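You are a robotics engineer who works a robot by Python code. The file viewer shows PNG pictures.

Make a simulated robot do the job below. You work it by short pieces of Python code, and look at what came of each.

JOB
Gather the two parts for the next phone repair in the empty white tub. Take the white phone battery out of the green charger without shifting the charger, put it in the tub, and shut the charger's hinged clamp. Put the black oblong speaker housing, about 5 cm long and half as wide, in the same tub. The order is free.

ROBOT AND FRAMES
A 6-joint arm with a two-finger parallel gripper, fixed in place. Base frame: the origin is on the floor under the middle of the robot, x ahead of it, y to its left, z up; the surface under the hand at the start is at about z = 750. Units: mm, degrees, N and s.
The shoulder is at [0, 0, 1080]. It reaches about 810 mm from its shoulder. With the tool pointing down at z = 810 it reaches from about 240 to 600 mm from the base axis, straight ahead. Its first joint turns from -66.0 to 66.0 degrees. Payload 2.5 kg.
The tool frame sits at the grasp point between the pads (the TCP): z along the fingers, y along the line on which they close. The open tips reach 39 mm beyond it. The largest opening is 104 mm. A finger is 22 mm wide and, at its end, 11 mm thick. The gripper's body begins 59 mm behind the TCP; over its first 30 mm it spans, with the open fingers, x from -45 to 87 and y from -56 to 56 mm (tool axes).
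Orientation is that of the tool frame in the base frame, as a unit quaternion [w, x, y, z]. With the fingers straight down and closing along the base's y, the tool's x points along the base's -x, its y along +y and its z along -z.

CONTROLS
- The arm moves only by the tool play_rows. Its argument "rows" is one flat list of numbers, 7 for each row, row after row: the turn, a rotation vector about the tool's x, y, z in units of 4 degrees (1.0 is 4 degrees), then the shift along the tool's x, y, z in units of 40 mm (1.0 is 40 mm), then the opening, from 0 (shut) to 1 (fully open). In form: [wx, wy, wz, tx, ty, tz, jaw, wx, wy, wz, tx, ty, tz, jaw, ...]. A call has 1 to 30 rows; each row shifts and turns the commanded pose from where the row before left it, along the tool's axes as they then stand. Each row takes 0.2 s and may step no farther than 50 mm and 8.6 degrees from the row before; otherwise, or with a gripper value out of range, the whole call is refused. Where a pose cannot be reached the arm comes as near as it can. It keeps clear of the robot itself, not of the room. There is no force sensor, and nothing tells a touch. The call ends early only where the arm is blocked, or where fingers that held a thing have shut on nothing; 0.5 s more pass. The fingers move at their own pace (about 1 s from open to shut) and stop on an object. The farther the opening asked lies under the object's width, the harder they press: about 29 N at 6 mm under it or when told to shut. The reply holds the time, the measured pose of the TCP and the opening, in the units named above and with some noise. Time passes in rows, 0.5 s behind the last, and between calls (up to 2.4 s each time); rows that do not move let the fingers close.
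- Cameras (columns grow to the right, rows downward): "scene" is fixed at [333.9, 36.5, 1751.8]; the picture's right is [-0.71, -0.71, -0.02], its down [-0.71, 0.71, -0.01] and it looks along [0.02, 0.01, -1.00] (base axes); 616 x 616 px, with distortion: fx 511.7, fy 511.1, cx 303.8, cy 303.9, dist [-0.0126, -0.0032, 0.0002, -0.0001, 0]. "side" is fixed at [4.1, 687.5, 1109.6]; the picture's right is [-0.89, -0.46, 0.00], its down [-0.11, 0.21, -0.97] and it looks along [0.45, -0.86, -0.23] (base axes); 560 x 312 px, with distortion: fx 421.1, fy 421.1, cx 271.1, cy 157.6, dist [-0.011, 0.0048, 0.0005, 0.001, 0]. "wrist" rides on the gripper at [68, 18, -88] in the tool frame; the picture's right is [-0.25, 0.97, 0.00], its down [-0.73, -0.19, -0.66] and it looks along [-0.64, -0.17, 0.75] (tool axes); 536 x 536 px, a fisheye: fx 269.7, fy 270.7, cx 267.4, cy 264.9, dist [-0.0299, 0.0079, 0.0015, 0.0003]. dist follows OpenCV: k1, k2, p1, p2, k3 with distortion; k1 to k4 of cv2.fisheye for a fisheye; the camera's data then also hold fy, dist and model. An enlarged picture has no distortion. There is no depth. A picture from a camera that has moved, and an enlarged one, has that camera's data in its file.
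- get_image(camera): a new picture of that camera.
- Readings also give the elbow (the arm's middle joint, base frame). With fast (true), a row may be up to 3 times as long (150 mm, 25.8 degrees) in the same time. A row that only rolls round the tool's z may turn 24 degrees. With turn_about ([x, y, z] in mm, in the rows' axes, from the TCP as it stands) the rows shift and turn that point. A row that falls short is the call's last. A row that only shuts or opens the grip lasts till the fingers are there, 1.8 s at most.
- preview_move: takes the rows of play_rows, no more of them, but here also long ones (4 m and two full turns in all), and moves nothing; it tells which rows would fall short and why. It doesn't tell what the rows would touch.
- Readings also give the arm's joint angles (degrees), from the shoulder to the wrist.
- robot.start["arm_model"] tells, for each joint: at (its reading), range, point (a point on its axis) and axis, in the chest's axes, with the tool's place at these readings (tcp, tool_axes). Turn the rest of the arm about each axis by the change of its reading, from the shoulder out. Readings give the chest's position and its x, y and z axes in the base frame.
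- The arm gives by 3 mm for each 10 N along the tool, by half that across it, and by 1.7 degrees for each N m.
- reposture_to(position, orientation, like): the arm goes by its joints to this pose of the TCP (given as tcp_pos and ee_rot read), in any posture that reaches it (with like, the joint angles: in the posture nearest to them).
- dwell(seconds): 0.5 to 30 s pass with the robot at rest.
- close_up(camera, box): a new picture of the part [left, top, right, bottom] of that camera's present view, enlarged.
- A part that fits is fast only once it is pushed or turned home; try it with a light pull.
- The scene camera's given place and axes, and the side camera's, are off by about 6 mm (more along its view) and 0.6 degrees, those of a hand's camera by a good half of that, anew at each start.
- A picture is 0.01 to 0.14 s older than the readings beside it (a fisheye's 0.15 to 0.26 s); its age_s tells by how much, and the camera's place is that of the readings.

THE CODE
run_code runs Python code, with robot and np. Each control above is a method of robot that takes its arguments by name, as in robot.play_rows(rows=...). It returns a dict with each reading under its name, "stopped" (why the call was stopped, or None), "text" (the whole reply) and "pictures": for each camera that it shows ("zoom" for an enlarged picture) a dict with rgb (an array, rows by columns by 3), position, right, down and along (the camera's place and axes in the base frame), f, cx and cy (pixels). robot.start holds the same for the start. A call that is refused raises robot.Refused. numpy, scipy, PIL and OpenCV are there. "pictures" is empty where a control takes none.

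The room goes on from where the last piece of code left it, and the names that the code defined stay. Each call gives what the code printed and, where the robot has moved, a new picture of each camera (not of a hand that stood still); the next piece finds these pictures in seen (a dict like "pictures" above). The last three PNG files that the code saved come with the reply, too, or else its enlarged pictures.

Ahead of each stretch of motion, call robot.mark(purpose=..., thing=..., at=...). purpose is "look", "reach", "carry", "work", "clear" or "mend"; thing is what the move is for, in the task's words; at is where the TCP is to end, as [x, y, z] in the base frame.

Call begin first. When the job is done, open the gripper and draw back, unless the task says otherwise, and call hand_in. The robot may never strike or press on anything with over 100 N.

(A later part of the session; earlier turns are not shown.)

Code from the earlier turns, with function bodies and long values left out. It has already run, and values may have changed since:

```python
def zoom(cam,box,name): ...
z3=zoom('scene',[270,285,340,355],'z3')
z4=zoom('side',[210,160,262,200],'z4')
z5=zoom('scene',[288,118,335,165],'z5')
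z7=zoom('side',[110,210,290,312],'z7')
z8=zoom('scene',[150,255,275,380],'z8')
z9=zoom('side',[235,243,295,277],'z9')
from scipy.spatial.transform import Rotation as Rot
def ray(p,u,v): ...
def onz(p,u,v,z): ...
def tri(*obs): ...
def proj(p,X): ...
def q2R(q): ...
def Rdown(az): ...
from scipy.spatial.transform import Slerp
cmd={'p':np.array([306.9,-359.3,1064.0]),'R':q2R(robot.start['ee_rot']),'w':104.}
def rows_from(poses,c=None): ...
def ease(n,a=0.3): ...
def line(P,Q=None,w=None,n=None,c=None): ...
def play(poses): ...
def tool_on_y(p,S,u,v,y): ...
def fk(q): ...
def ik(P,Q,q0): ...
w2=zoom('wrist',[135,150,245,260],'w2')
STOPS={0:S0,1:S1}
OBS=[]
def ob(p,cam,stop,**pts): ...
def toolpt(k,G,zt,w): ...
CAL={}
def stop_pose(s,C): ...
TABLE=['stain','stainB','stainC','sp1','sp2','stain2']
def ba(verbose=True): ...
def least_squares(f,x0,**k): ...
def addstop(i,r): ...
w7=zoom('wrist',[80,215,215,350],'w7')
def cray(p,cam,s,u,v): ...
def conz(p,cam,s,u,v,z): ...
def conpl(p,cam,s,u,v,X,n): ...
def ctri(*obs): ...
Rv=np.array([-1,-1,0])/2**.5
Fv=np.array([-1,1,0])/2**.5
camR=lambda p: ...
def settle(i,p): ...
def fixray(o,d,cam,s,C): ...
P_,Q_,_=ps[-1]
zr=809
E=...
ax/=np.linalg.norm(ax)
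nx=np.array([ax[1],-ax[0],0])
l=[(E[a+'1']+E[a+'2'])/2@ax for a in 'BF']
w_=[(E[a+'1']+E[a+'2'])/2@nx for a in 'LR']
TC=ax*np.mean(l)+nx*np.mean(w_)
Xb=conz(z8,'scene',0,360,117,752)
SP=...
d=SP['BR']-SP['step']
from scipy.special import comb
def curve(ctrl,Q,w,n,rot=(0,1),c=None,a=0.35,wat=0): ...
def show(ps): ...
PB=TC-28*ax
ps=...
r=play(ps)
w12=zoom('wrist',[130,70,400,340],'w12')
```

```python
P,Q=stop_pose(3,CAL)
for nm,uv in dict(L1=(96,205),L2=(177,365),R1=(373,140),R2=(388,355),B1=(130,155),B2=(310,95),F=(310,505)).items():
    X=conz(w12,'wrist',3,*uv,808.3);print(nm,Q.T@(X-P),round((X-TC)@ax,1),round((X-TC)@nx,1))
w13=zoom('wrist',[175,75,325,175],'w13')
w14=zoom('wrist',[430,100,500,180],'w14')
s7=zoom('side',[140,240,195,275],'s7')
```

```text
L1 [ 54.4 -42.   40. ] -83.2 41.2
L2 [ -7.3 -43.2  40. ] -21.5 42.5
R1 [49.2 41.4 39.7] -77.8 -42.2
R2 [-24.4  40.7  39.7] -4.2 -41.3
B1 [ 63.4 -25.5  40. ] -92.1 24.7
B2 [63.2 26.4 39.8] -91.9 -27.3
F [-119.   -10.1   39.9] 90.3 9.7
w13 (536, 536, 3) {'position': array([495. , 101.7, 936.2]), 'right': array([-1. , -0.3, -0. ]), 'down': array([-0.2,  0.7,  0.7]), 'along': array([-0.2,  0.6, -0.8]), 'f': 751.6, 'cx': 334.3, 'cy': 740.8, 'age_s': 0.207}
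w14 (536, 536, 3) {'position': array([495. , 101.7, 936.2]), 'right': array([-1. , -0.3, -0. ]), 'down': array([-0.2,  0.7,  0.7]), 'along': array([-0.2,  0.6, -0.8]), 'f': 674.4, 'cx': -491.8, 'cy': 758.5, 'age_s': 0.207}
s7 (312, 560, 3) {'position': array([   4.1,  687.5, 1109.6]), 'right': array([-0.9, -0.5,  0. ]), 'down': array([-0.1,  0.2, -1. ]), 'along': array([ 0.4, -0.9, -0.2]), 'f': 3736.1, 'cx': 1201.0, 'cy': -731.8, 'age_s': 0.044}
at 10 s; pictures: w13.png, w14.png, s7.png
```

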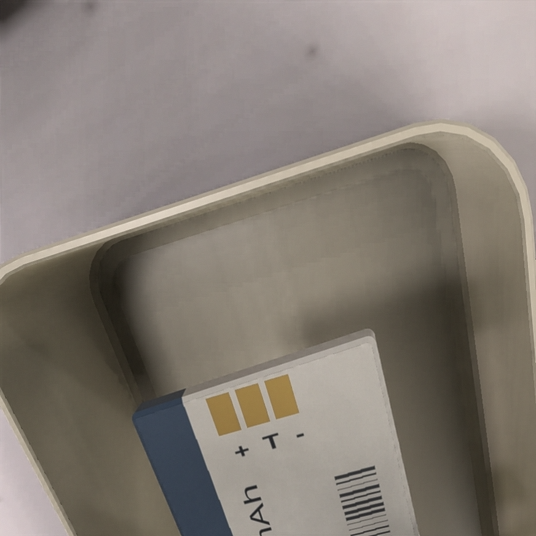

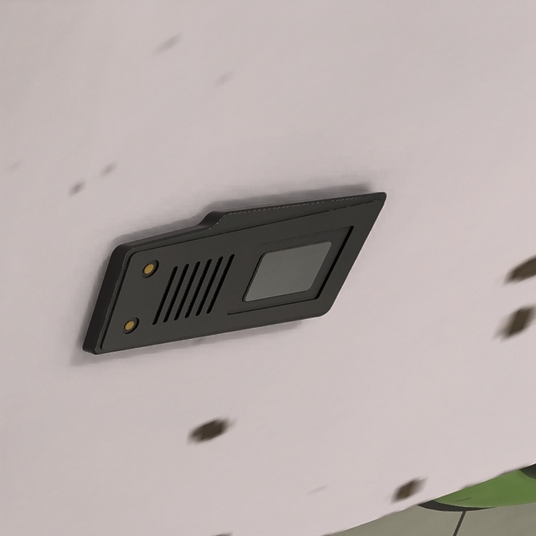

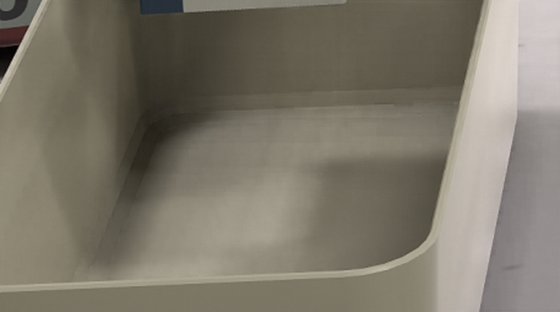

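```python
for z in (751,752,753,754,755,756):
    a=conz(z8,'scene',0,360,117,z);b=conz(s7,'side',3,280,109,z);c=conz(w13,'wrist',3,290,200,z)
    l1=conz(z8,'scene',0,270,172,z);l2=conz(w13,'wrist',3,120,315,z);r2=conz(w13,'wrist',3,455,280,z)
    print(z,np.array([(x-TC)@ax for x in(a,b,c)]),np.array([(x-TC)@nx for x in(l1,l2,r2)]))
ob(w14,'wrist',3,sd1=(149,269),sd2=(130,325),stain=(209,430),sq1=(76,188),sq2=(108,170))
ob(z3,'scene',0,sq1=(167,158),sq2=(193,157));ob(z9,'side',0,sq1=(65,115),sq2=(90,111))
TABLE+=['sq1','sq2']
ba(False)
for k in ['sd1','sd2']+TABLE+[('st',3),'wrist','clTL','clTR']:print(k,CAL[k])
SP={k:conz(z3,'scene',0,*uv,754.6) for k,uv in dict(FL=(175,314),FR=(387,382),BR=(414,288),BL=(201,225),step=(280,237)).items()}
for k,v in SP.items():print(k,v)
```

```text
751 [-82.4 -90.2 -84.5] [ 33.8  35.6 -35.8]
752 [-82.4 -88.1 -84.6] [ 33.6  35.3 -35.7]
753 [-82.4 -86.  -84.7] [ 33.3  35.  -35.7]
754 [-82.4 -83.9 -84.7] [ 33.1  34.7 -35.6]
755 [-82.4 -81.8 -84.8] [ 32.9  34.4 -35.5]
756 [-82.4 -79.7 -84.9] [ 32.7  34.1 -35.4]
rms 1.529610431152551 [('wrist', 0, 'dFL', np.float64(4.0)), ('scene', 0, 'stain', np.float64(2.6)), ('side', 0, 'sd1', np.float64(3.2)), ('side', 0, 'sd2', np.float64(3.3)), ('side', 0, 'stain', np.float64(3.2)), ('wrist', 3, 'sq1', np.float64(2.8)), ('wrist', 3, 'sq2', np.float64(3.3)), ('scene', 0, 'sq1', np.float64(5.5)), ('scene', 0, 'sq2', np.float64(6.1)), ('side', 0, 'sq1', np.float64(7.1)), ('side', 0, 'sq2', np.float64(8.1))]
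sd1 [357.9  73.3 754.3]
sd2 [352.7  82.5 754.3]
stain [310.1  93.2 750.1]
stainB [275.1  46.5 750.3]
stainC [265.7  54.2 750.2]
stain2 [413.7 171.2 750.2]
sq1 [383.2  67.9 750.4]
sq2 [379.5  63.8 750.5]
('st', 3) [ 0.5  0.7 -0.1  0.1  0.   0.1]
wrist [1.7 0.4 1.3 0.  0.1 0.3]
clTL [ 580.7 -164.1  835.8]
clTR [ 553.  -191.6  836.2]
FL [355.8  89.8 754.6]
FR [312.4  67.1 754.6]
BR [322.9  48.4 754.6]
BL [365.7  72.  754.6]
step [351.6  61.5 754.6]
at 10 s; pictures: none, as the robot has not moved
```

```python
OBS[:]=[o for o in OBS if not(o[3] in('sq1','sq2') and o[1]=='side')]
ba(False)
robot.mark(purpose='carry',thing='white phone battery',at=[473.2,170.3,781.2])
ps=line([473.2,170.3,781.2],None,27,n=7)
P_,Q_,_=ps[-1]
ps+=[(P_,Q_,27),(P_,Q_,42)]
r=play(ps)
w15=zoom('wrist',[120,90,420,390],'w15')
s8=zoom('side',[125,220,205,280],'s8')
for k in ['sd1','sd2']+TABLE:print(k,CAL[k])
SP={k:conz(z3,'scene',0,*uv,754.6) for k,uv in dict(FL=(175,314),FR=(387,382),BR=(414,288),BL=(201,225),step=(280,237)).items()}
for k,v in SP.items():print(k,v)
```

```text
rms 0.7879405430327866 [('wrist', 0, 'dFL', np.float64(4.1))]
time_s: 12.4
tcp_pos: [472.3, 169.4, 782.0]
ee_rot: [-0.001, 0.877, -0.48, -0.001]
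width: 41.7
joint angles: [-19.7, 66.5, 0.0, 75.4, -11.4, 44.1, -114.5]
elbow: [295.9, 106.9, 1183.8]
joints allow a turn about the tool's z of: [280.0, -50.0]
chest position: [-0.2, 0.6, 1079.3]
chest axes: [[1.0, 0.0, 0.0], [0.0, 1.0, 0.0], [0.0, 0.0, 1.0]]
stopped None cmd [473.2 170.3 781.2] err [-0.9 -0.9  0.8] rot err [ 0.  -0.2  0.2]
w15 (536, 536, 3) {'position': array([495. , 100.9, 870.9]), 'right': array([-1. , -0.3, -0. ]), 'down': array([-0.2,  0.7,  0.7]), 'along': array([-0.2,  0.6, -0.8]), 'f': 348.3, 'cx': 261.5, 'cy': 323.7, 'age_s': 0.198}
s8 (312, 560, 3) {'position': array([   4.1,  687.5, 1109.6]), 'right': array([-0.9, -0.5,  0. ]), 'down': array([-0.1,  0.2, -1. ]), 'along': array([ 0.4, -0.9, -0.2]), 'f': 2179.0, 'cx': 830.2, 'cy': -323.1, 'age_s': 0.035}
sd1 [358.1  73.5 754.9]
sd2 [352.9  82.7 754.9]
stain [310.4  93.4 750.4]
stainB [274.8  46.4 750.4]
stainC [265.5  54.1 750.3]
stain2 [413.9 171.6 750.3]
sq1 [381.4  67.  750.3]
sq2 [377.5  62.7 750.4]
FL [355.4  89.7 754.6]
FR [312.1  67.  754.6]
BR [322.6  48.3 754.6]
BL [365.3  71.9 754.6]
step [351.3  61.4 754.6]
at 12 s; pictures: scene, wrist, side, w15.png, s8.png
```

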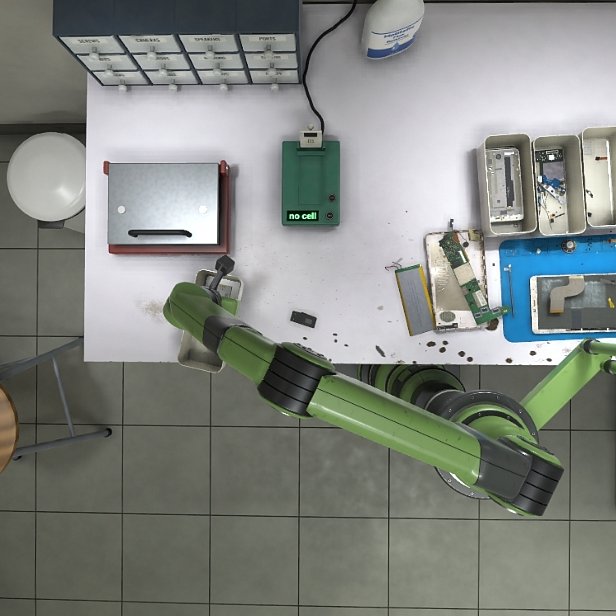

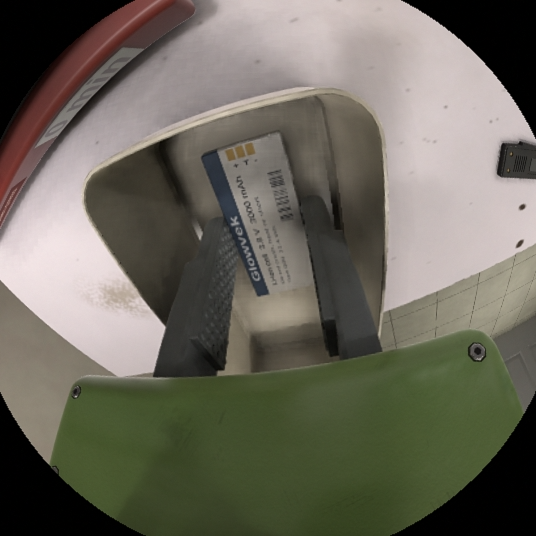

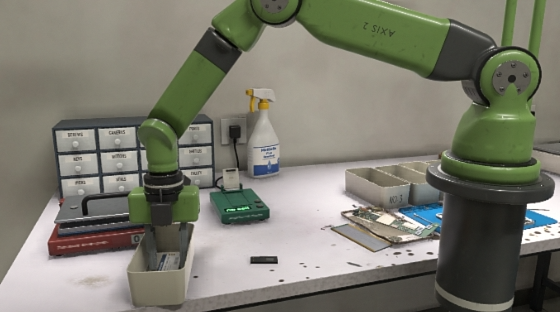

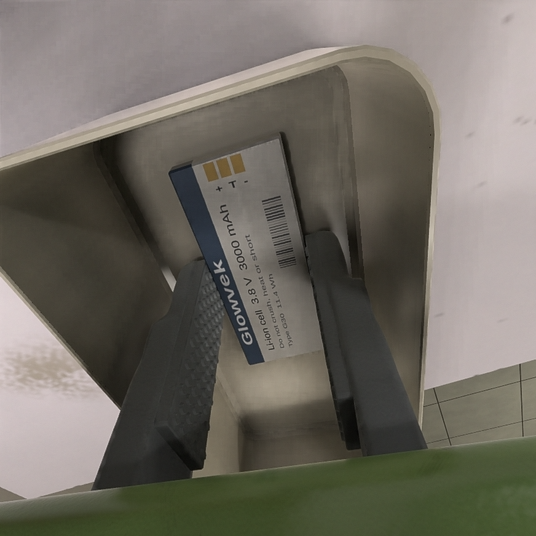

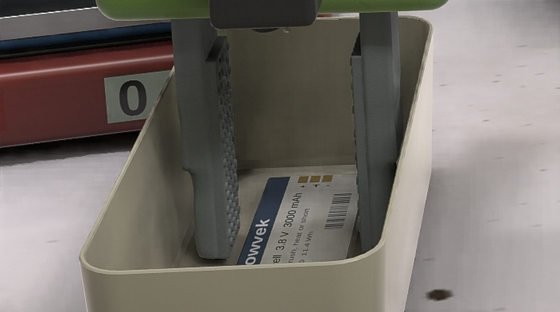

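```python
ps=line([473.2,170.3,848],None,42,n=5)
c2=dict(p=ps[-1][0],R=ps[-1][1],w=42)
ps2=curve([[440,140,875],[370,92,872],[338.6,67.8,850],[338.6,67.8,790]],Rdown(206.8),31,15,rot=(0,0.97),c=c2)
show(ps+ps2)
q=np.array(r['joint angles'])
for P_,Q_,w_ in ps2+[(np.array([338.6,67.8,777]),Rdown(206.8),31)]:
    q,c=ik(P_,Q_,q);print(q,round((P_-TC)@nx,1),round(P_[2]-27,1))
```

```text
[473.2 170.3 789.4] az 303 w 42 step 8.2 mm 0.0 deg
[473.2 170.3 806.1] az 303 w 42 step 16.7 mm 0.0 deg
[473.2 170.3 823.2] az 303 w 42 step 17.1 mm 0.0 deg
[473.2 170.3 839.9] az 303 w 42 step 16.7 mm 0.0 deg
[473.2 170.3 848. ] az 303 w 42 step 8.1 mm 0.0 deg
[471.4 168.6 849.4] az 299 w 31 step 2.9 mm 3.9 deg
[465.7 163.7 853.1] az 294 w 31 step 8.3 mm 5.1 deg
[456.4 155.9 857.7] az 288 w 31 step 13.0 mm 6.1 deg
[443.8 145.9 861.8] az 281 w 31 step 16.6 mm 6.9 deg
[429.1 134.7 864.5] az 273 w 31 step 18.7 mm 7.5 deg
[413.8 123.2 865.2] az 265 w 31 step 19.2 mm 7.9 deg
[398.4 111.8 864. ] az 257 w 31 step 19.2 mm 8.2 deg
[383.2 100.6 860.3] az 249 w 31 step 19.2 mm 8.2 deg
[368.7  90.  853.7] az 241 w 31 step 19.2 mm 8.1 deg
[355.7  80.5 843.3] az 233 w 31 step 19.2 mm 7.8 deg
[346.1  73.4 829.1] az 226 w 31 step 18.6 mm 7.3 deg
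[340.9  69.6 813.9] az 219 w 31 step 16.5 mm 6.6 deg
[339.   68.1 801.1] az 213 w 31 step 13.0 mm 5.7 deg
[338.6  67.8 792.8] az 209 w 31 step 8.3 mm 4.6 deg
[338.6  67.8 790. ] az 207 w 31 step 2.8 mm 2.0 deg
every row is in reach
[ -19.6   57.6    0.    78.4  -13.5   51.3 -112.7] -2.0 822.4
[ -19.3   56.2    0.    80.8  -13.2   50.1 -107.6] -9.4 826.1
[ -18.8   54.1    0.    84.5  -12.6   48.1 -101.4] -21.5 830.7
[-18.1  51.6   0.   89.3 -11.8  45.4 -94.4] -37.5 834.8
[-17.3  49.2   0.   94.4 -10.9  42.2 -86.8] -55.9 837.5
[-16.5  47.1   0.   99.5 -10.   38.8 -78.7] -75.0 838.2
[-15.6  45.3   0.  104.4  -9.   35.1 -70.5] -94.1 837.0
[-14.6  44.1   0.  108.9  -8.   31.2 -62.2] -113.0 833.3
[-13.6  43.6   0.  113.   -6.9  27.  -54. ] -130.9 826.7
[-12.7  44.1   0.  116.5  -5.7  22.5 -46. ] -147.0 816.3
[-11.9  45.7   0.  118.8  -4.5  18.  -38.3] -158.9 802.1
[-11.4  47.9   0.  119.7  -3.6  14.3 -31.3] -165.3 786.9
[-11.3  50.    0.  119.6  -3.   11.9 -25.2] -167.7 774.1
[-11.2  51.5   0.  119.3  -2.7  10.6 -20.3] -168.2 765.8
[-11.2  52.    0.  119.2  -2.6  10.2 -18.2] -168.2 763.0
[-11.2  54.3   0.  118.4  -2.1   8.4 -17.7] -168.2 750.0
at 12 s; pictures: scene, wrist, side
```

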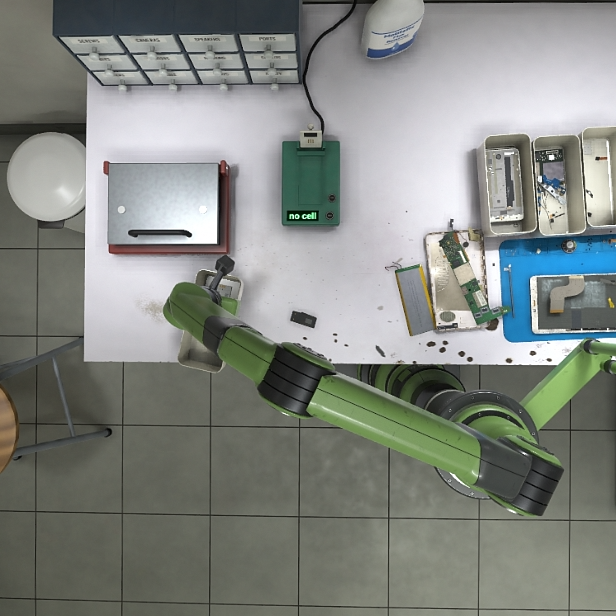

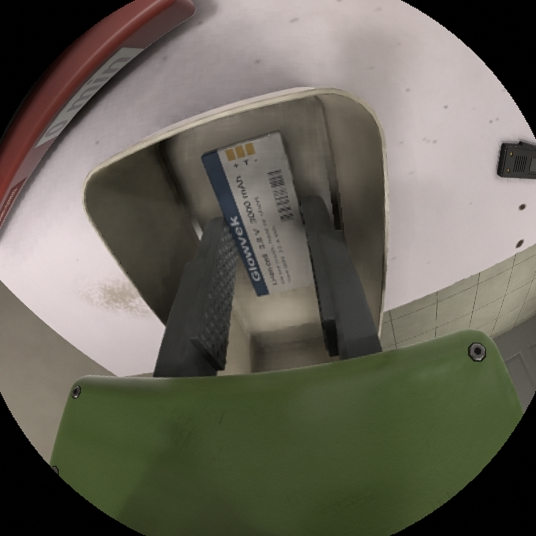

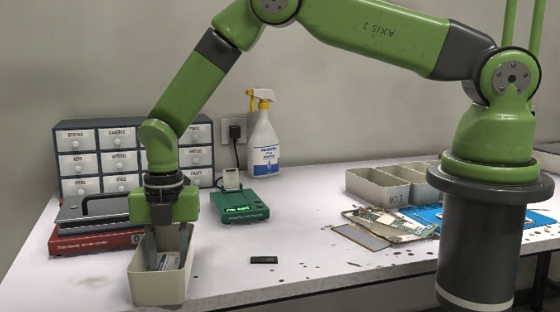

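```python
robot.mark(purpose='clear',thing='white phone battery',at=[473.2,170.3,848])
r=play(ps)
assert r['stopped'] is None
robot.mark(purpose='reach',thing='black speaker housing',at=[338.6,67.8,777])
r=play(ps2)
addstop(4,r)
w16=zoom('wrist',[195,140,345,290],'w16');settle(4,w16)
s9=zoom('side',[232,235,296,271],'s9')
w17=zoom('wrist',[195,200,265,270],'w17')
```

```text
time_s: 13.9
tcp_pos: [472.3, 168.1, 848.1]
ee_rot: [-0.002, 0.877, -0.48, 0.0]
width: 41.7
joint angles: [-19.7, 57.9, 0.0, 78.1, -13.4, 51.2, -116.5]
elbow: [277.7, 101.4, 1228.9]
joints allow a turn about the tool's z of: [290.0, -50.0]
chest position: [-0.2, 0.6, 1079.3]
chest axes: [[1.0, 0.0, 0.0], [0.0, 1.0, 0.0], [0.0, 0.0, 1.0]]
stopped None cmd [473.2 170.3 848. ] err [-0.9 -2.2  0.1] rot err [ 0.2 -0.1  0.2]
time_s: 17.4
tcp_pos: [337.9, 66.1, 790.5]
ee_rot: [0.0, -0.233, 0.972, 0.001]
width: 30.1
joint angles: [-11.1, 52.0, 0.0, 119.2, -1.9, 10.2, -19.1]
elbow: [271.2, 50.7, 1260.2]
joints allow a turn about the tool's z of: [190.0, -150.0]
chest position: [-0.2, 0.6, 1079.3]
chest axes: [[1.0, 0.0, 0.0], [0.0, 1.0, 0.0], [0.0, 0.0, 1.0]]
stopped None cmd [338.6  67.8 790. ] err [-0.7 -1.7  0.5] rot err [-0.1 -0.  -0.2]
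w16 (536, 536, 3) {'position': array([269.5,  52.7, 878.8]), 'right': array([-0.2,  1. ,  0. ]), 'down': array([0.7, 0.2, 0.7]), 'along': array([ 0.6,  0.1, -0.8]), 'f': 860.1, 'cx': 257.8, 'cy': 449.5, 'age_s': 0.21}
4 [337.9  66.1 790.5] [338.2  67.5 790.8]
s9 (312, 560, 3) {'position': array([   4.1,  687.5, 1109.6]), 'right': array([-0.9, -0.5,  0. ]), 'down': array([-0.1,  0.2, -1. ]), 'along': array([ 0.4, -0.9, -0.2]), 'f': 3641.7, 'cx': 341.5, 'cy': -669.6, 'age_s': 0.047}
w17 (536, 536, 3) {'position': array([269.5,  52.7, 878.8]), 'right': array([-0.2,  1. ,  0. ]), 'down': array([0.7, 0.2, 0.7]), 'along': array([ 0.6,  0.1, -0.8]), 'f': 1963.5, 'cx': 553.2, 'cy': 496.2, 'age_s': 0.21}
at 17 s; pictures: scene, wrist, side, w16.png, s9.png, w17.png
```

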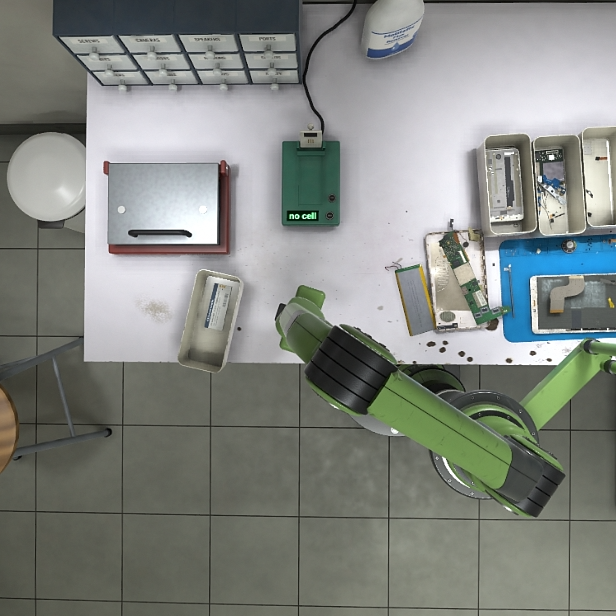

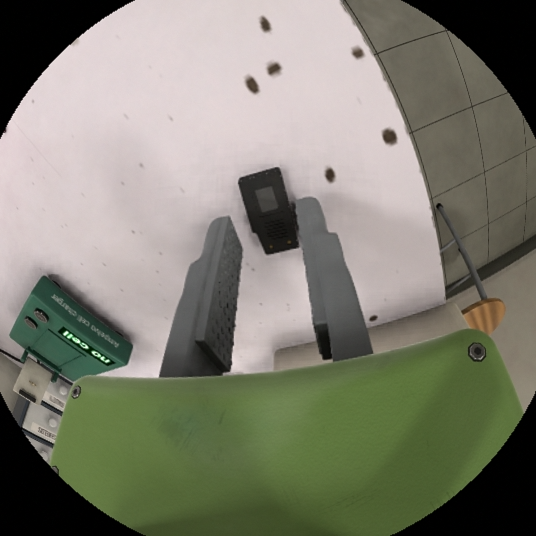

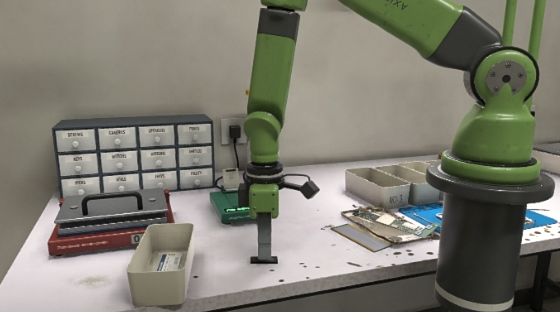

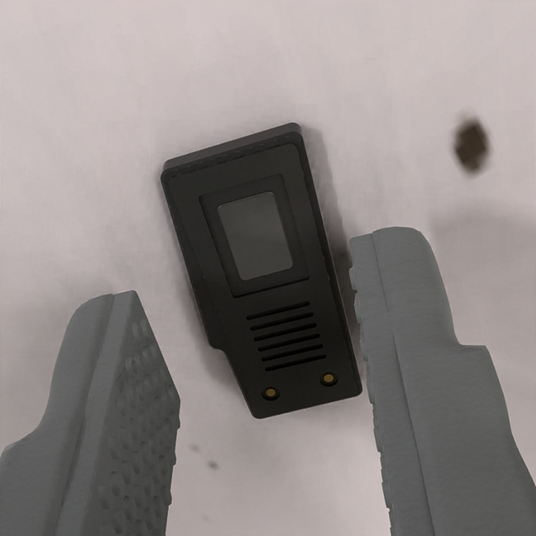

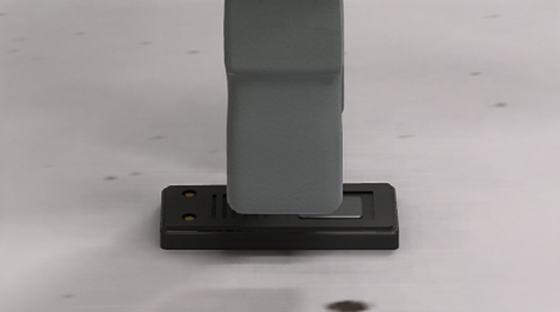

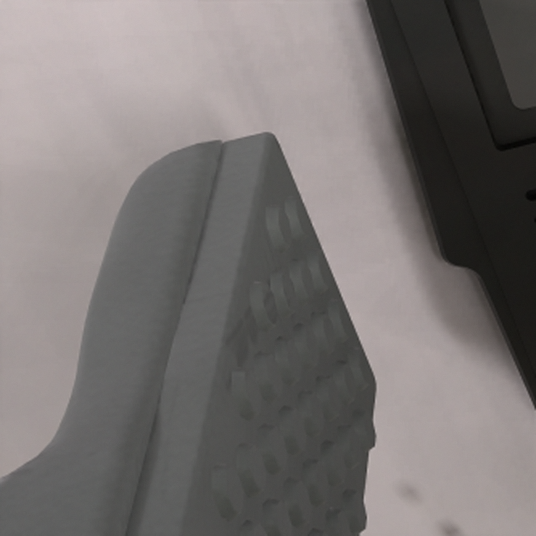

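```python
ob(w17,'wrist',4,T_pmp=(273,129),T_pmm=(378,381));ob(w16,'wrist',4,T_ppp=(349,238),sd1=(270.5,393),sd2=(329,379),stain=(471,145),sq1=(213,465),sq2=(195,449))
ob(s9,'side',4,sd1=(189,193),sd2=(189,217))
ba(False)
P,Q=stop_pose(4,CAL);print(P,[(STOPS[s]['w'],CAL[('zt',s)]) for s in (0,1,2,4)],CAL['stain'],CAL['sd1'])
SP={k:conz(z3,'scene',0,*uv,754.6) for k,uv in dict(FL=(175,314),FR=(387,382),BR=(414,288),BL=(201,225),step=(280,237)).items()}
for k,v in SP.items():print(k,Q.T@(v-P))
for k,uv in dict(FL=(362,393),FR=(301,132),BR=(161,175),BL=(254,419),step=(209,346)).items():print(k,Q.T@(conz(w16,'wrist',4,*uv,754.3)-P))
c2_=zoom('scene',[150,255,275,380],'c2')
c3_=zoom('scene',[255,115,365,235],'c3')
w18=zoom('wrist',[0,335,80,415],'w18')
```

```text
rms 0.782854749551964 [('wrist', 0, 'dFL', np.float64(4.1))]
[338.3  66.9 790.4] [(104.0, array([38.6])), (51.9, array([29.1])), (42.1, array([27.6])), (30.1, array([25.4]))] [310.1  93.4 750.6] [357.9  73.4 755.1]
FL [-25.5  12.6  35.8]
FR [23.5 11.9 35.8]
BR [22.6 -9.6 35.8]
BL [-26.3  -7.8  35.8]
step [ -8.9 -10.9  35.8]
FL [-25.3  12.4  36.1]
FR [23.2 12.4 36.1]
BR [22.3 -9.1 36.1]
BL [-26.1  -7.8  36.1]
step [ -8.6 -11.1  36.1]
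c2 (616, 616, 3) {'position': array([ 333.9,   36.5, 1751.8]), 'right': array([-0.7, -0.7, -0. ]), 'down': array([-0.7,  0.7, -0. ]), 'along': array([ 0.,  0., -1.]), 'f': 2515.3, 'cx': 757.3, 'cy': 240.8, 'age_s': 0.038}
c3 (616, 616, 3) {'position': array([ 333.9,   36.5, 1751.8]), 'right': array([-0.7, -0.7, -0. ]), 'down': array([-0.7,  0.7, -0. ]), 'along': array([ 0.,  0., -1.]), 'f': 2615.4, 'cx': 276.1, 'cy': 968.7, 'age_s': 0.038}
w18 (536, 536, 3) {'position': array([269.5,  52.7, 878.8]), 'right': array([-0.2,  1. ,  0. ]), 'down': array([0.7, 0.2, 0.7]), 'along': array([ 0.6,  0.1, -0.8]), 'f': 294.9, 'cx': 632.1, 'cy': -96.5, 'age_s': 0.21}
at 17 s; pictures: c2.png, c3.png, w18.png
```

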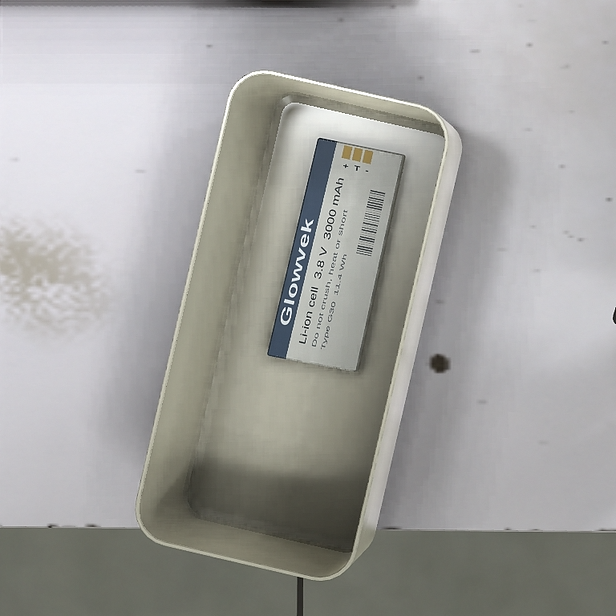

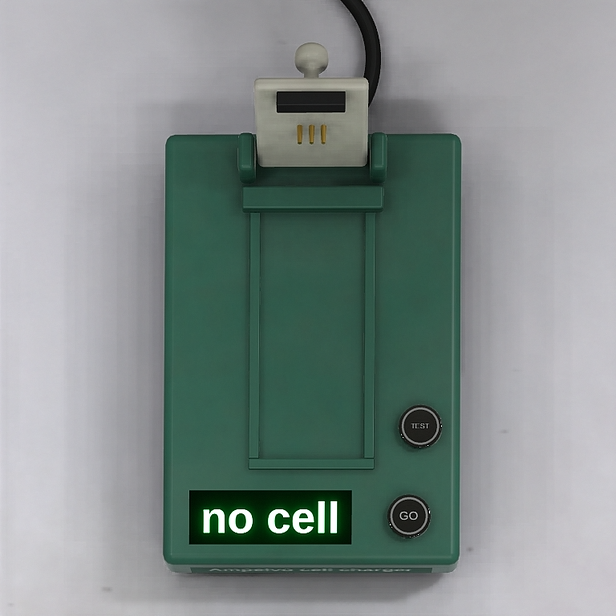

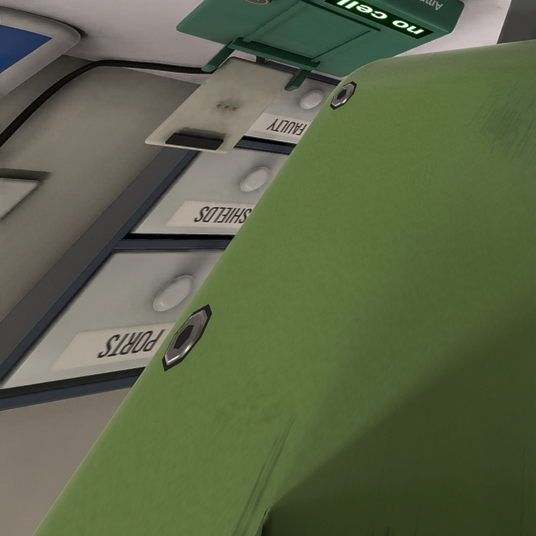

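```python
Qs=Rdown(206.8);G=cmd['p']+Qs@np.array([-0.3,0.9,0]);G[2]=775.9
robot.mark(purpose='reach',thing='black speaker housing',at=[float(G[0]),float(G[1]),775.1])
ps=line(G,Qs,31,n=3)
ps+=[(G-[0,0,0.2],Qs,14),(G-[0,0,0.8],Qs,14),(G-[0,0,0.8],Qs,14)]
r=play(ps)
w19=zoom('wrist',[195,150,345,300],'w19')
s10=zoom('side',[232,235,296,271],'s10')
```

```text
time_s: 19.5
tcp_pos: [338.1, 67.9, 775.1]
ee_rot: [0.0, -0.233, 0.972, 0.001]
width: 23.3
joint angles: [-11.4, 54.5, 0.0, 118.5, -1.0, 8.1, -18.6]
elbow: [279.1, 54.5, 1250.6]
joints allow a turn about the tool's z of: [190.0, -160.0]
chest position: [-0.2, 0.6, 1079.3]
chest axes: [[1.0, 0.0, 0.0], [0.0, 1.0, 0.0], [0.0, 0.0, 1.0]]
stopped None cmd [338.5  68.7 775.1] err [-0.4 -0.8  0. ] rot err [-0.1 -0.  -0.2]
w19 (536, 536, 3) {'position': array([267.8,  53.9, 865.3]), 'right': array([-0.2,  1. ,  0. ]), 'down': array([0.7, 0.2, 0.7]), 'along': array([ 0.6,  0.1, -0.8]), 'f': 871.8, 'cx': 258.0, 'cy': 414.0, 'age_s': 0.201}
s10 (312, 560, 3) {'position': array([   4.1,  687.5, 1109.6]), 'right': array([-0.9, -0.5,  0. ]), 'down': array([-0.1,  0.2, -1. ]), 'along': array([ 0.4, -0.9, -0.2]), 'f': 3641.7, 'cx': 341.5, 'cy': -669.6, 'age_s': 0.038}
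at 20 s; pictures: scene, wrist, side, w19.png, s10.png
```

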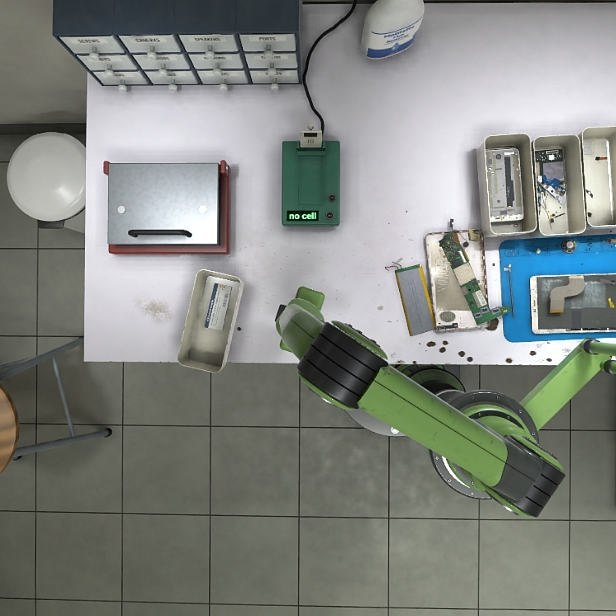

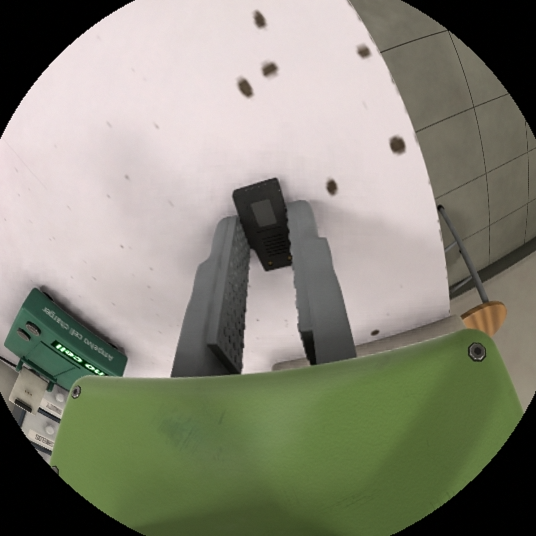

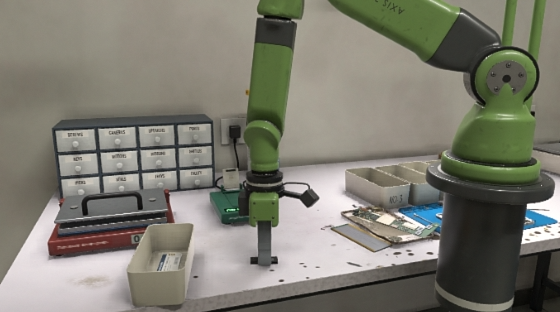

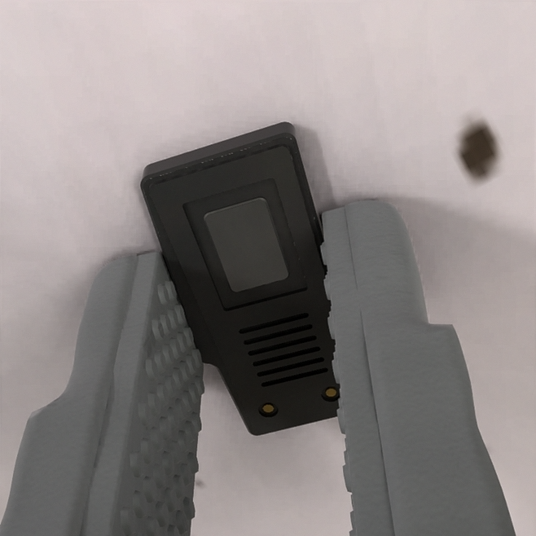

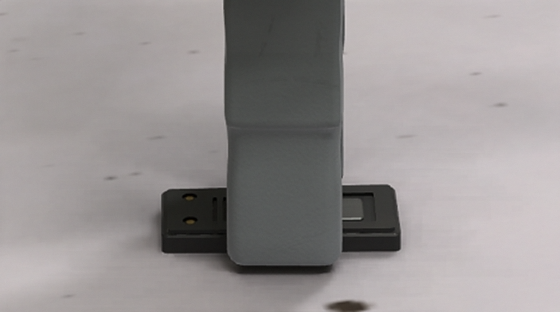

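```python
def path(way,Q,w,n,rad=30,rot=(0,1),c=None,a=0.3):
    c=c or cmd;pts=[c['p']]+[np.array(x,float) for x in way];B=[pts[0]]
    for i in range(1,len(pts)-1):
        u=pts[i-1]-pts[i];v=pts[i+1]-pts[i]
        A=pts[i]+u*min(.5,rad/np.linalg.norm(u));C=pts[i]+v*min(.5,rad/np.linalg.norm(v))
        B+=[(1-t)**2*A+2*t*(1-t)*pts[i]+t*t*C for t in np.linspace(0,1,50)]
    B=np.array(B+[pts[-1]]);L=np.r_[0,np.cumsum(np.linalg.norm(np.diff(B,axis=0),axis=1))];L/=L[-1]
    sl=Slerp([0,1],Rot.from_matrix([c['R'],Q]));out=[]
    for i,s in enumerate(ease(n,a)):
        u=np.clip(((i+1)/n-rot[0])/(rot[1]-rot[0]),0,1);u=0.5*u+0.5*u*u*(3-2*u)
        out.append((np.array([np.interp(s,L,B[:,k]) for k in range(3)]),sl(u).as_matrix(),w))
    return out
Qt=Rdown(212.8);PS=TC+49*ax+Qt[:,0]*0.5+[0.5,0.5,0];PS[2]=779.6
ps=path([[G[0],G[1],862],[PS[0],PS[1],862],PS],Qt,14,19,rad=45,rot=(.2,.7),a=.4)
show(ps)
for P_,Q_,w_ in ps: print(round((P_-TC)@nx,1),round(P_[2]-25.2,1),end=' | ')
assert all(P_[2]-25.2>818 or abs((P_-TC)@nx)<8 or abs((P_-TC)@nx)>80 for P_,_,_ in ps)
robot.mark(purpose='carry',thing='black speaker housing',at=[float(x) for x in PS])
r=play(ps)
w20=zoom('wrist',[150,110,390,350],'w20')
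```

```text
[338.5  68.7 777.6] az 207 w 14 step 2.5 mm 0.0 deg
[338.5  68.7 785. ] az 207 w 14 step 7.4 mm 0.0 deg
[338.5  68.7 797. ] az 207 w 14 step 12.0 mm 0.0 deg
[338.5  68.7 813. ] az 207 w 14 step 16.0 mm 0.1 deg
[339.1  69.9 832.4] az 207 w 14 step 19.4 mm 0.4 deg
[344.1  78.8 851.4] az 208 w 14 step 21.6 mm 0.6 deg
[354.4  97.3 861.1] az 209 w 14 step 23.2 mm 0.7 deg
[366.2 118.4 862. ] az 209 w 14 step 24.2 mm 0.8 deg
[378.  139.5 862. ] az 210 w 14 step 24.2 mm 0.8 deg
[389.8 160.7 862. ] az 211 w 14 step 24.2 mm 0.8 deg
[401.7 181.9 862. ] az 212 w 14 step 24.2 mm 0.7 deg
[413.5 203.  861.6] az 212 w 14 step 24.2 mm 0.6 deg
[424.3 222.3 854.2] az 213 w 14 step 23.3 mm 0.5 deg
[430.3 233.  836.6] az 213 w 14 step 21.5 mm 0.1 deg
[431.3 234.8 817.4] az 213 w 14 step 19.3 mm 0.0 deg
[431.3 234.8 801.4] az 213 w 14 step 16.0 mm 0.0 deg
[431.3 234.8 789.4] az 213 w 14 step 11.9 mm 0.0 deg
[431.3 234.8 782.1] az 213 w 14 step 7.4 mm 0.0 deg
[431.3 234.8 779.6] az 213 w 14 step 2.5 mm 0.0 deg
every row is in reach
-167.8 752.4 | -167.8 759.8 | -167.8 771.8 | -167.8 787.8 | -166.6 807.2 | -157.6 826.2 | -139.0 835.9 | -117.6 836.8 | -96.2 836.8 | -74.8 836.8 | -53.4 836.8 | -32.0 836.4 | -12.5 829.0 | -1.6 811.4 | 0.2 792.2 | 0.2 776.2 | 0.2 764.2 | 0.2 756.9 | 0.2 754.4 | time_s: 23.8
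tcp_pos: [429.5, 235.2, 780.0]
ee_rot: [-0.001, -0.283, 0.959, 0.0]
width: 23.3
joint angles: [-28.6, 65.5, 0.0, 78.8, -10.5, 41.5, -15.2]
elbow: [277.1, 150.6, 1193.4]
joints allow a turn about the tool's z of: [180.0, -150.0]
chest position: [-0.2, 0.6, 1079.3]
chest axes: [[1.0, 0.0, 0.0], [0.0, 1.0, 0.0], [0.0, 0.0, 1.0]]
stopped None cmd [431.3 234.8 779.6] err [-1.8  0.4  0.4] rot err [-0.   0.1 -0.1]
w20 (536, 536, 3) {'position': array([363.4, 213.8, 868.5]), 'right': array([-0.3,  0.9,  0. ]), 'down': array([0.7, 0.2, 0.7]), 'along': array([ 0.6,  0.2, -0.8]), 'f': 483.0, 'cx': 260.9, 'cy': 355.1, 'age_s': 0.183}
at 24 s; pictures: scene, wrist, side, w20.png
```

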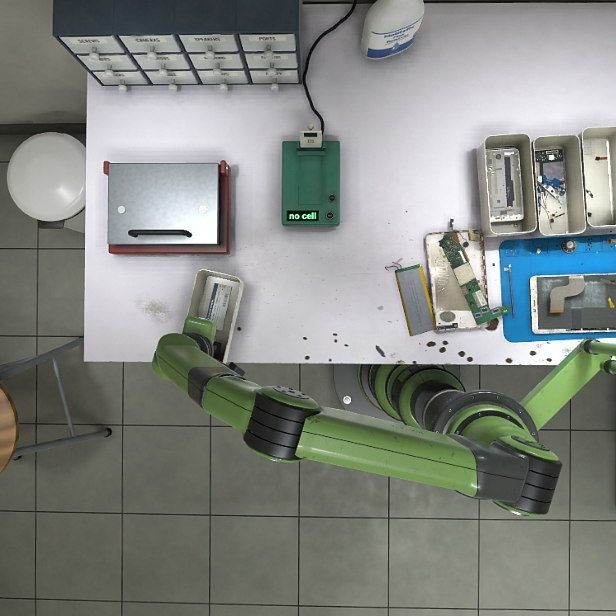

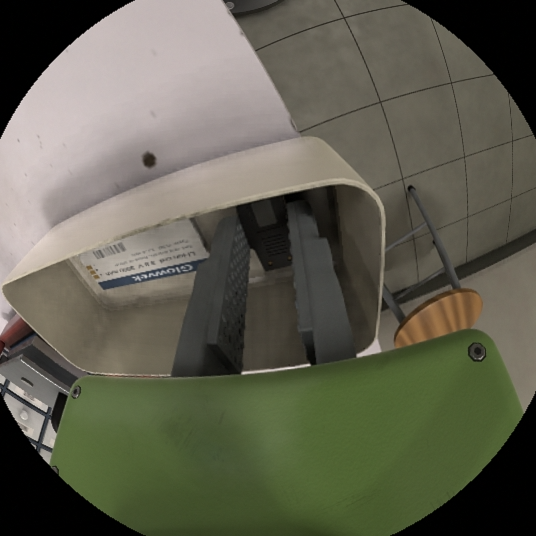

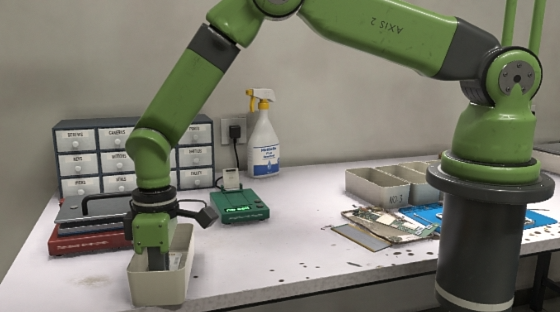

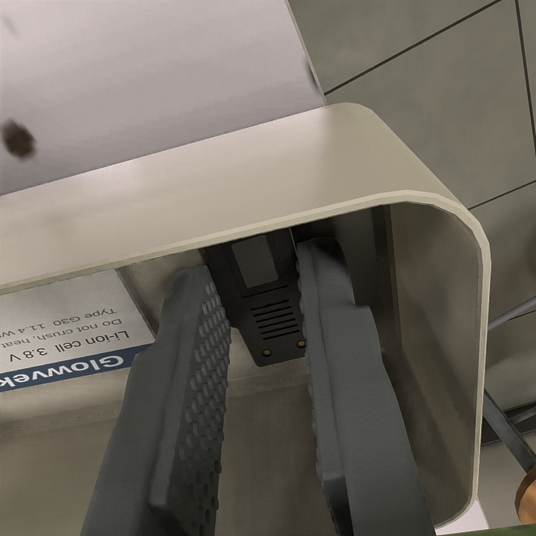

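```python
d=(CAL['dFR']-CAL['dFL'])+(CAL['dBR']-CAL['dBL']);print('charger az',np.degrees(np.arctan2(d[1],d[0]))%360)
Bv=-Fv;Z=np.array([0,0,1.])
ch_=lambda X:np.array([X@Bv,X@Rv,X[2]])
for k in ('clBL','clBR','clTL','clTR','knob','padBL','padBR','padTL','pinM','barFL','barFR','dBL'):print(k,ch_(CAL[k]))
for nm,obs in dict(postRtop=[(z5,'scene',0,469,340),(z4,'side',0,317,184),(w2,'wrist',1,238,147),(w7,'wrist',2,268,47)],postLtop=[(z5,'scene',0,130,340),(z4,'side',0,171,197)]).items():
    X,e=ctri(*obs);print(nm,ch_(X),e)
rc=(CAL['clTL']+CAL['clTR'])@Rv/2
Xr=Rv*(rc+19.5)
for nm,o in dict(topback2=(w2,'wrist',1,107,296),topback7=(w7,'wrist',2,85,243),topfront7=(w7,'wrist',2,100,246),back7=(w7,'wrist',2,180,155),back7b=(w7,'wrist',2,272,70),back2=(w2,'wrist',1,232,180)).items():
    print(nm,ch_(conpl(*o,Xr,Rv)))
for v in (158,170,185):print(v,ch_(conz(z5,'scene',0,297,v,836)))
for v in (298,385):print('post',v,ch_(conz(z5,'scene',0,469,v,798)))
print('cabinet',ch_(conz(robot.start['pictures']['scene'],'scene',0,301,85,750)),ch_(conz(robot.start['pictures']['scene'],'scene',0,274,90,780)))
c4=zoom('scene',[288,118,335,165],'c4')
```

```text
charger az 225.04958359900337
clBL [ 514.  -295.1  789.1]
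clBR [ 513.6 -256.3  789.6]
clTL [ 526.7 -294.9  835.8]
clTR [ 526.6 -255.9  836.2]
knob [ 540.9 -275.6  824.1]
padBL [ 519.5 -287.6  831.2]
padBR [ 519.4 -263.6  831.5]
padTL [ 520.5 -287.5  835.6]
pinM [ 513.5 -275.6  816.4]
barFL [ 500.  -301.2  785.2]
barFR [ 499.6 -249.9  785.3]
dBL [ 396.6 -320.4  780.6]
postRtop [ 516.9 -251.4  797.5] [0.6 0.4 0.3 0.8]
postLtop [ 517.5 -299.6  797.9] [0.1 0.1]
topback2 [ 529.3 -255.9  835. ]
topback7 [ 529.2 -255.9  835.1]
topfront7 [ 525.8 -255.9  836.5]
back7 [ 524.6 -255.9  817.6]
back7b [ 519.  -255.9  796.1]
back2 [ 520.4 -255.9  797.8]
158 [ 530.  -275.4  836. ]
170 [ 528.3 -275.4  836. ]
185 [ 526.3 -275.4  836. ]
post 298 [ 523.3 -251.5  798. ]
post 385 [ 510.9 -251.4  798. ]
cabinet [ 649.2 -296.5  750. ] [ 626.7 -346.6  780. ]
c4 (616, 616, 3) {'position': array([ 333.9,   36.5, 1751.8]), 'right': array([-0.7, -0.7, -0. ]), 'down': array([-0.7,  0.7, -0. ]), 'along': array([ 0.,  0., -1.]), 'f': 6669.1, 'cx': 207.0, 'cy': 2430.5, 'age_s': 0.045}
at 24 s; pictures: c4.png
```

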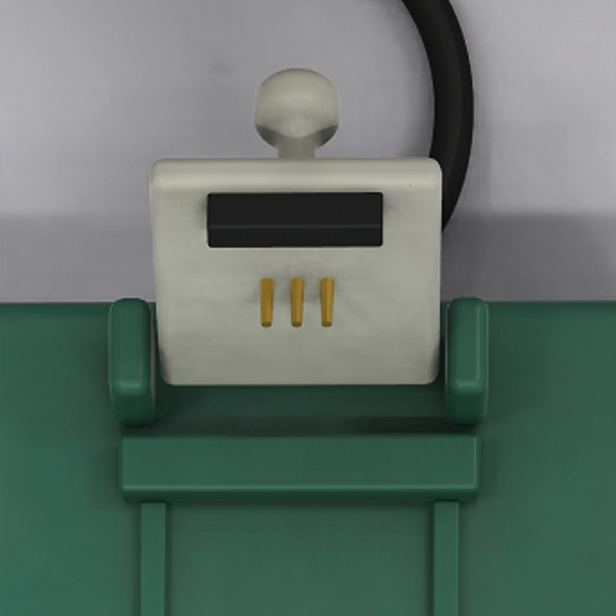

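```python
lam=np.radians(12);WC=20.;ZT=23.6;Hb,Hz=517.0,792.0;LC=46.5;RC=-275.5
xt=Fv*np.cos(lam)-Z*np.sin(lam);zt_=Bv*np.sin(lam)-Z*np.cos(lam);QC=np.column_stack([xt,np.cross(zt_,xt),zt_])
bias=np.array([1.0,0.5,-0.4])
W=lambda b,r_,z:Bv*b+Rv*r_+Z*z
def clamp_tcp(th,s=37,gap=0):
    t=np.radians(th);u=-Bv*np.cos(t)+Z*np.sin(t);n=Bv*np.sin(t)+Z*np.cos(t)
    dl=max(0,(LC-s)*np.tan(t-(np.pi/2-lam)))
    E=W(Hb,RC,Hz)+s*u+(2+dl+gap)*n
    return E-10.8*xt-ZT*zt_+bias
P0=clamp_tcp(105)+Bv*6
Pc=cmd['p'].copy()
ps=[(Pc,Qt,30)]+line([Pc[0],Pc[1],848],None,30,n=5)
c2=dict(p=ps[-1][0],R=ps[-1][1],w=30)
ps2=path([W(260,-400,892),W(470,RC,892)+bias,[P0[0],P0[1],890],P0],QC,WC,20,rad=32,rot=(0.03,.72),c=c2,a=.4)
show(ps+ps2)
q=np.array(r['joint angles'])
for P_,Q_,w_ in ps2+[(clamp_tcp(t),QC,WC) for t in(105,90,60,30,0)]:
    q,c=ik(P_,Q_,q);print(q,round(c,2),'edge',ch_(P_+Q_@[10.8,0,ZT]))
```

```text
[431.3 234.8 779.6] az 213 w 30 step 0.0 mm 0.0 deg
[431.3 234.8 788. ] az 213 w 30 step 8.4 mm 0.0 deg
[431.3 234.8 805.1] az 213 w 30 step 17.1 mm 0.0 deg
[431.3 234.8 822.6] az 213 w 30 step 17.5 mm 0.0 deg
[431.3 234.8 839.7] az 213 w 30 step 17.1 mm 0.0 deg
[431.3 234.8 848. ] az 213 w 30 step 8.3 mm 0.0 deg
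[432.1 231.6 849. ] az 212 w 20.0 step 3.4 mm 1.2 deg
[434.5 222.3 852.1] az 208 w 20.0 step 10.1 mm 3.9 deg
[438.5 207.1 857. ] az 203 w 20.0 step 16.4 mm 4.9 deg
[443.8 186.7 863.6] az 197 w 20.0 step 22.1 mm 5.7 deg
[450.3 161.9 871.6] az 191 w 20.0 step 26.9 mm 6.3 deg
[457.7 133.6 880.8] az 185 w 20.0 step 30.7 mm 6.8 deg
[465.8 102.4 889. ] az 178 w 20.0 step 33.2 mm 7.0 deg
[474.5  69.1 891.9] az 171 w 20.0 step 34.6 mm 7.1 deg
[483.3  35.4 891.9] az 164 w 20.0 step 34.8 mm 7.0 deg
[492.    1.7 891.8] az 157 w 20.0 step 34.8 mm 6.8 deg
[500.8 -32.  891.8] az 151 w 20.0 step 34.8 mm 6.3 deg
[509.6 -65.7 891.7] az 145 w 20.0 step 34.8 mm 5.7 deg
[518.3 -99.2 891.7] az 140 w 20.0 step 34.6 mm 4.9 deg
[ 529.4 -130.5  891.5] az 136 w 20.0 step 33.2 mm 3.9 deg
[ 546.8 -155.5  891. ] az 135 w 20.0 step 30.6 mm 1.2 deg
[ 565.7 -174.6  889.9] az 135 w 20.0 step 26.8 mm 0.0 deg
[ 579.2 -188.1  880.2] az 135 w 20.0 step 21.4 mm 0.0 deg
[ 581.1 -190.   864.3] az 135 w 20.0 step 16.1 mm 0.0 deg
[ 581.1 -190.   854.3] az 135 w 20.0 step 10.1 mm 0.0 deg
[ 581.1 -190.   850.9] az 135 w 20.0 step 3.4 mm 0.0 deg
every row is in reach
[-28.2  56.1   0.   82.1 -12.9  48.5 -16. ] 0.0 edge [ 139.3 -458.9  825.4]
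[-27.2  55.2   0.   83.4 -13.1  47.3 -12.3] 0.0 edge [ 147.2 -454.3  828.3]
[-25.6  53.9   0.   85.2 -13.5  46.   -8.1] 0.0 edge [ 160.1 -446.9  833.1]
[-23.4  52.3   0.   87.2 -14.1  44.7  -3.6] 0.0 edge [ 177.7 -436.9  839.6]
[-20.7  50.6   0.   89.  -14.9  43.7   1. ] 0.0 edge [ 199.2 -424.6  847.5]
[-17.4  48.9   0.   90.5 -15.9  43.    5.6] 0.0 edge [ 223.9 -410.7  856.5]
[-13.9  47.6   0.   91.3 -17.   42.6   9.9] 0.0 edge [ 251.3 -395.4  864.5]
[-10.   47.2   0.   91.5 -17.9  41.8  14.3] 0.0 edge [ 280.6 -379.   867.3]
[ -6.2  47.5   0.   91.  -18.9  41.2  18.5] 0.0 edge [ 310.5 -362.4  867.1]
[ -2.4  48.1   0.   89.7 -19.8  41.   22.1] 0.0 edge [ 340.4 -345.8  866.9]
[  1.3  49.1   0.   87.5 -20.7  41.5  25. ] 0.0 edge [ 370.5 -329.2  866.7]
[  4.9  50.5   0.   84.6 -21.3  42.5  26.9] 0.0 edge [ 400.7 -312.4  866.5]
[  8.4  52.2   0.   80.8 -21.8  44.2  27.6] 0.0 edge [ 430.7 -295.6  866.4]
[ 11.5  54.6   0.   75.4 -22.2  47.   27. ] 0.0 edge [ 460.8 -281.9  866.2]
[ 13.7  58.4   0.   67.  -22.6  52.1  23.4] 0.0 edge [ 491.  -276.7  865.7]
[ 15.1  63.1   0.   56.8 -23.4  58.4  18.7] 0.0 edge [ 517.8 -276.6  864.5]
[ 16.1  68.    0.   47.9 -24.2  62.9  15.6] 0.0 edge [ 536.9 -276.6  854.9]
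[ 16.2  70.3   0.   46.4 -23.9  62.   15.9] 0.0 edge [ 539.5 -276.6  839. ]
[ 16.2  71.3   0.   46.2 -23.7  60.9  16.4] 0.0 edge [ 539.5 -276.6  828.9]
[ 16.2  71.7   0.   46.2 -23.6  60.6  16.5] 0.0 edge [ 539.5 -276.6  825.6]
[ 15.9  70.3   0.   49.3 -23.2  58.5  17.8] 0.0 edge [ 533.5 -276.6  825.6]
[ 15.3  67.5   0.   55.1 -22.7  55.1  20. ] 0.0 edge [ 521.4 -276.6  828.6]
[ 14.2  64.3   0.   63.4 -22.   49.2  24.1] 0.0 edge [ 500.6 -276.6  824.6]
[ 13.4  63.7   0.   68.1 -21.7  44.5  27.4] 0.0 edge [ 486.3 -276.6  811.8]
[ 13.1  65.2   0.   69.5 -21.6  41.4  29.6] 0.0 edge [ 480.4 -276.6  793.6]
at 24 s; pictures: scene, wrist, side
```

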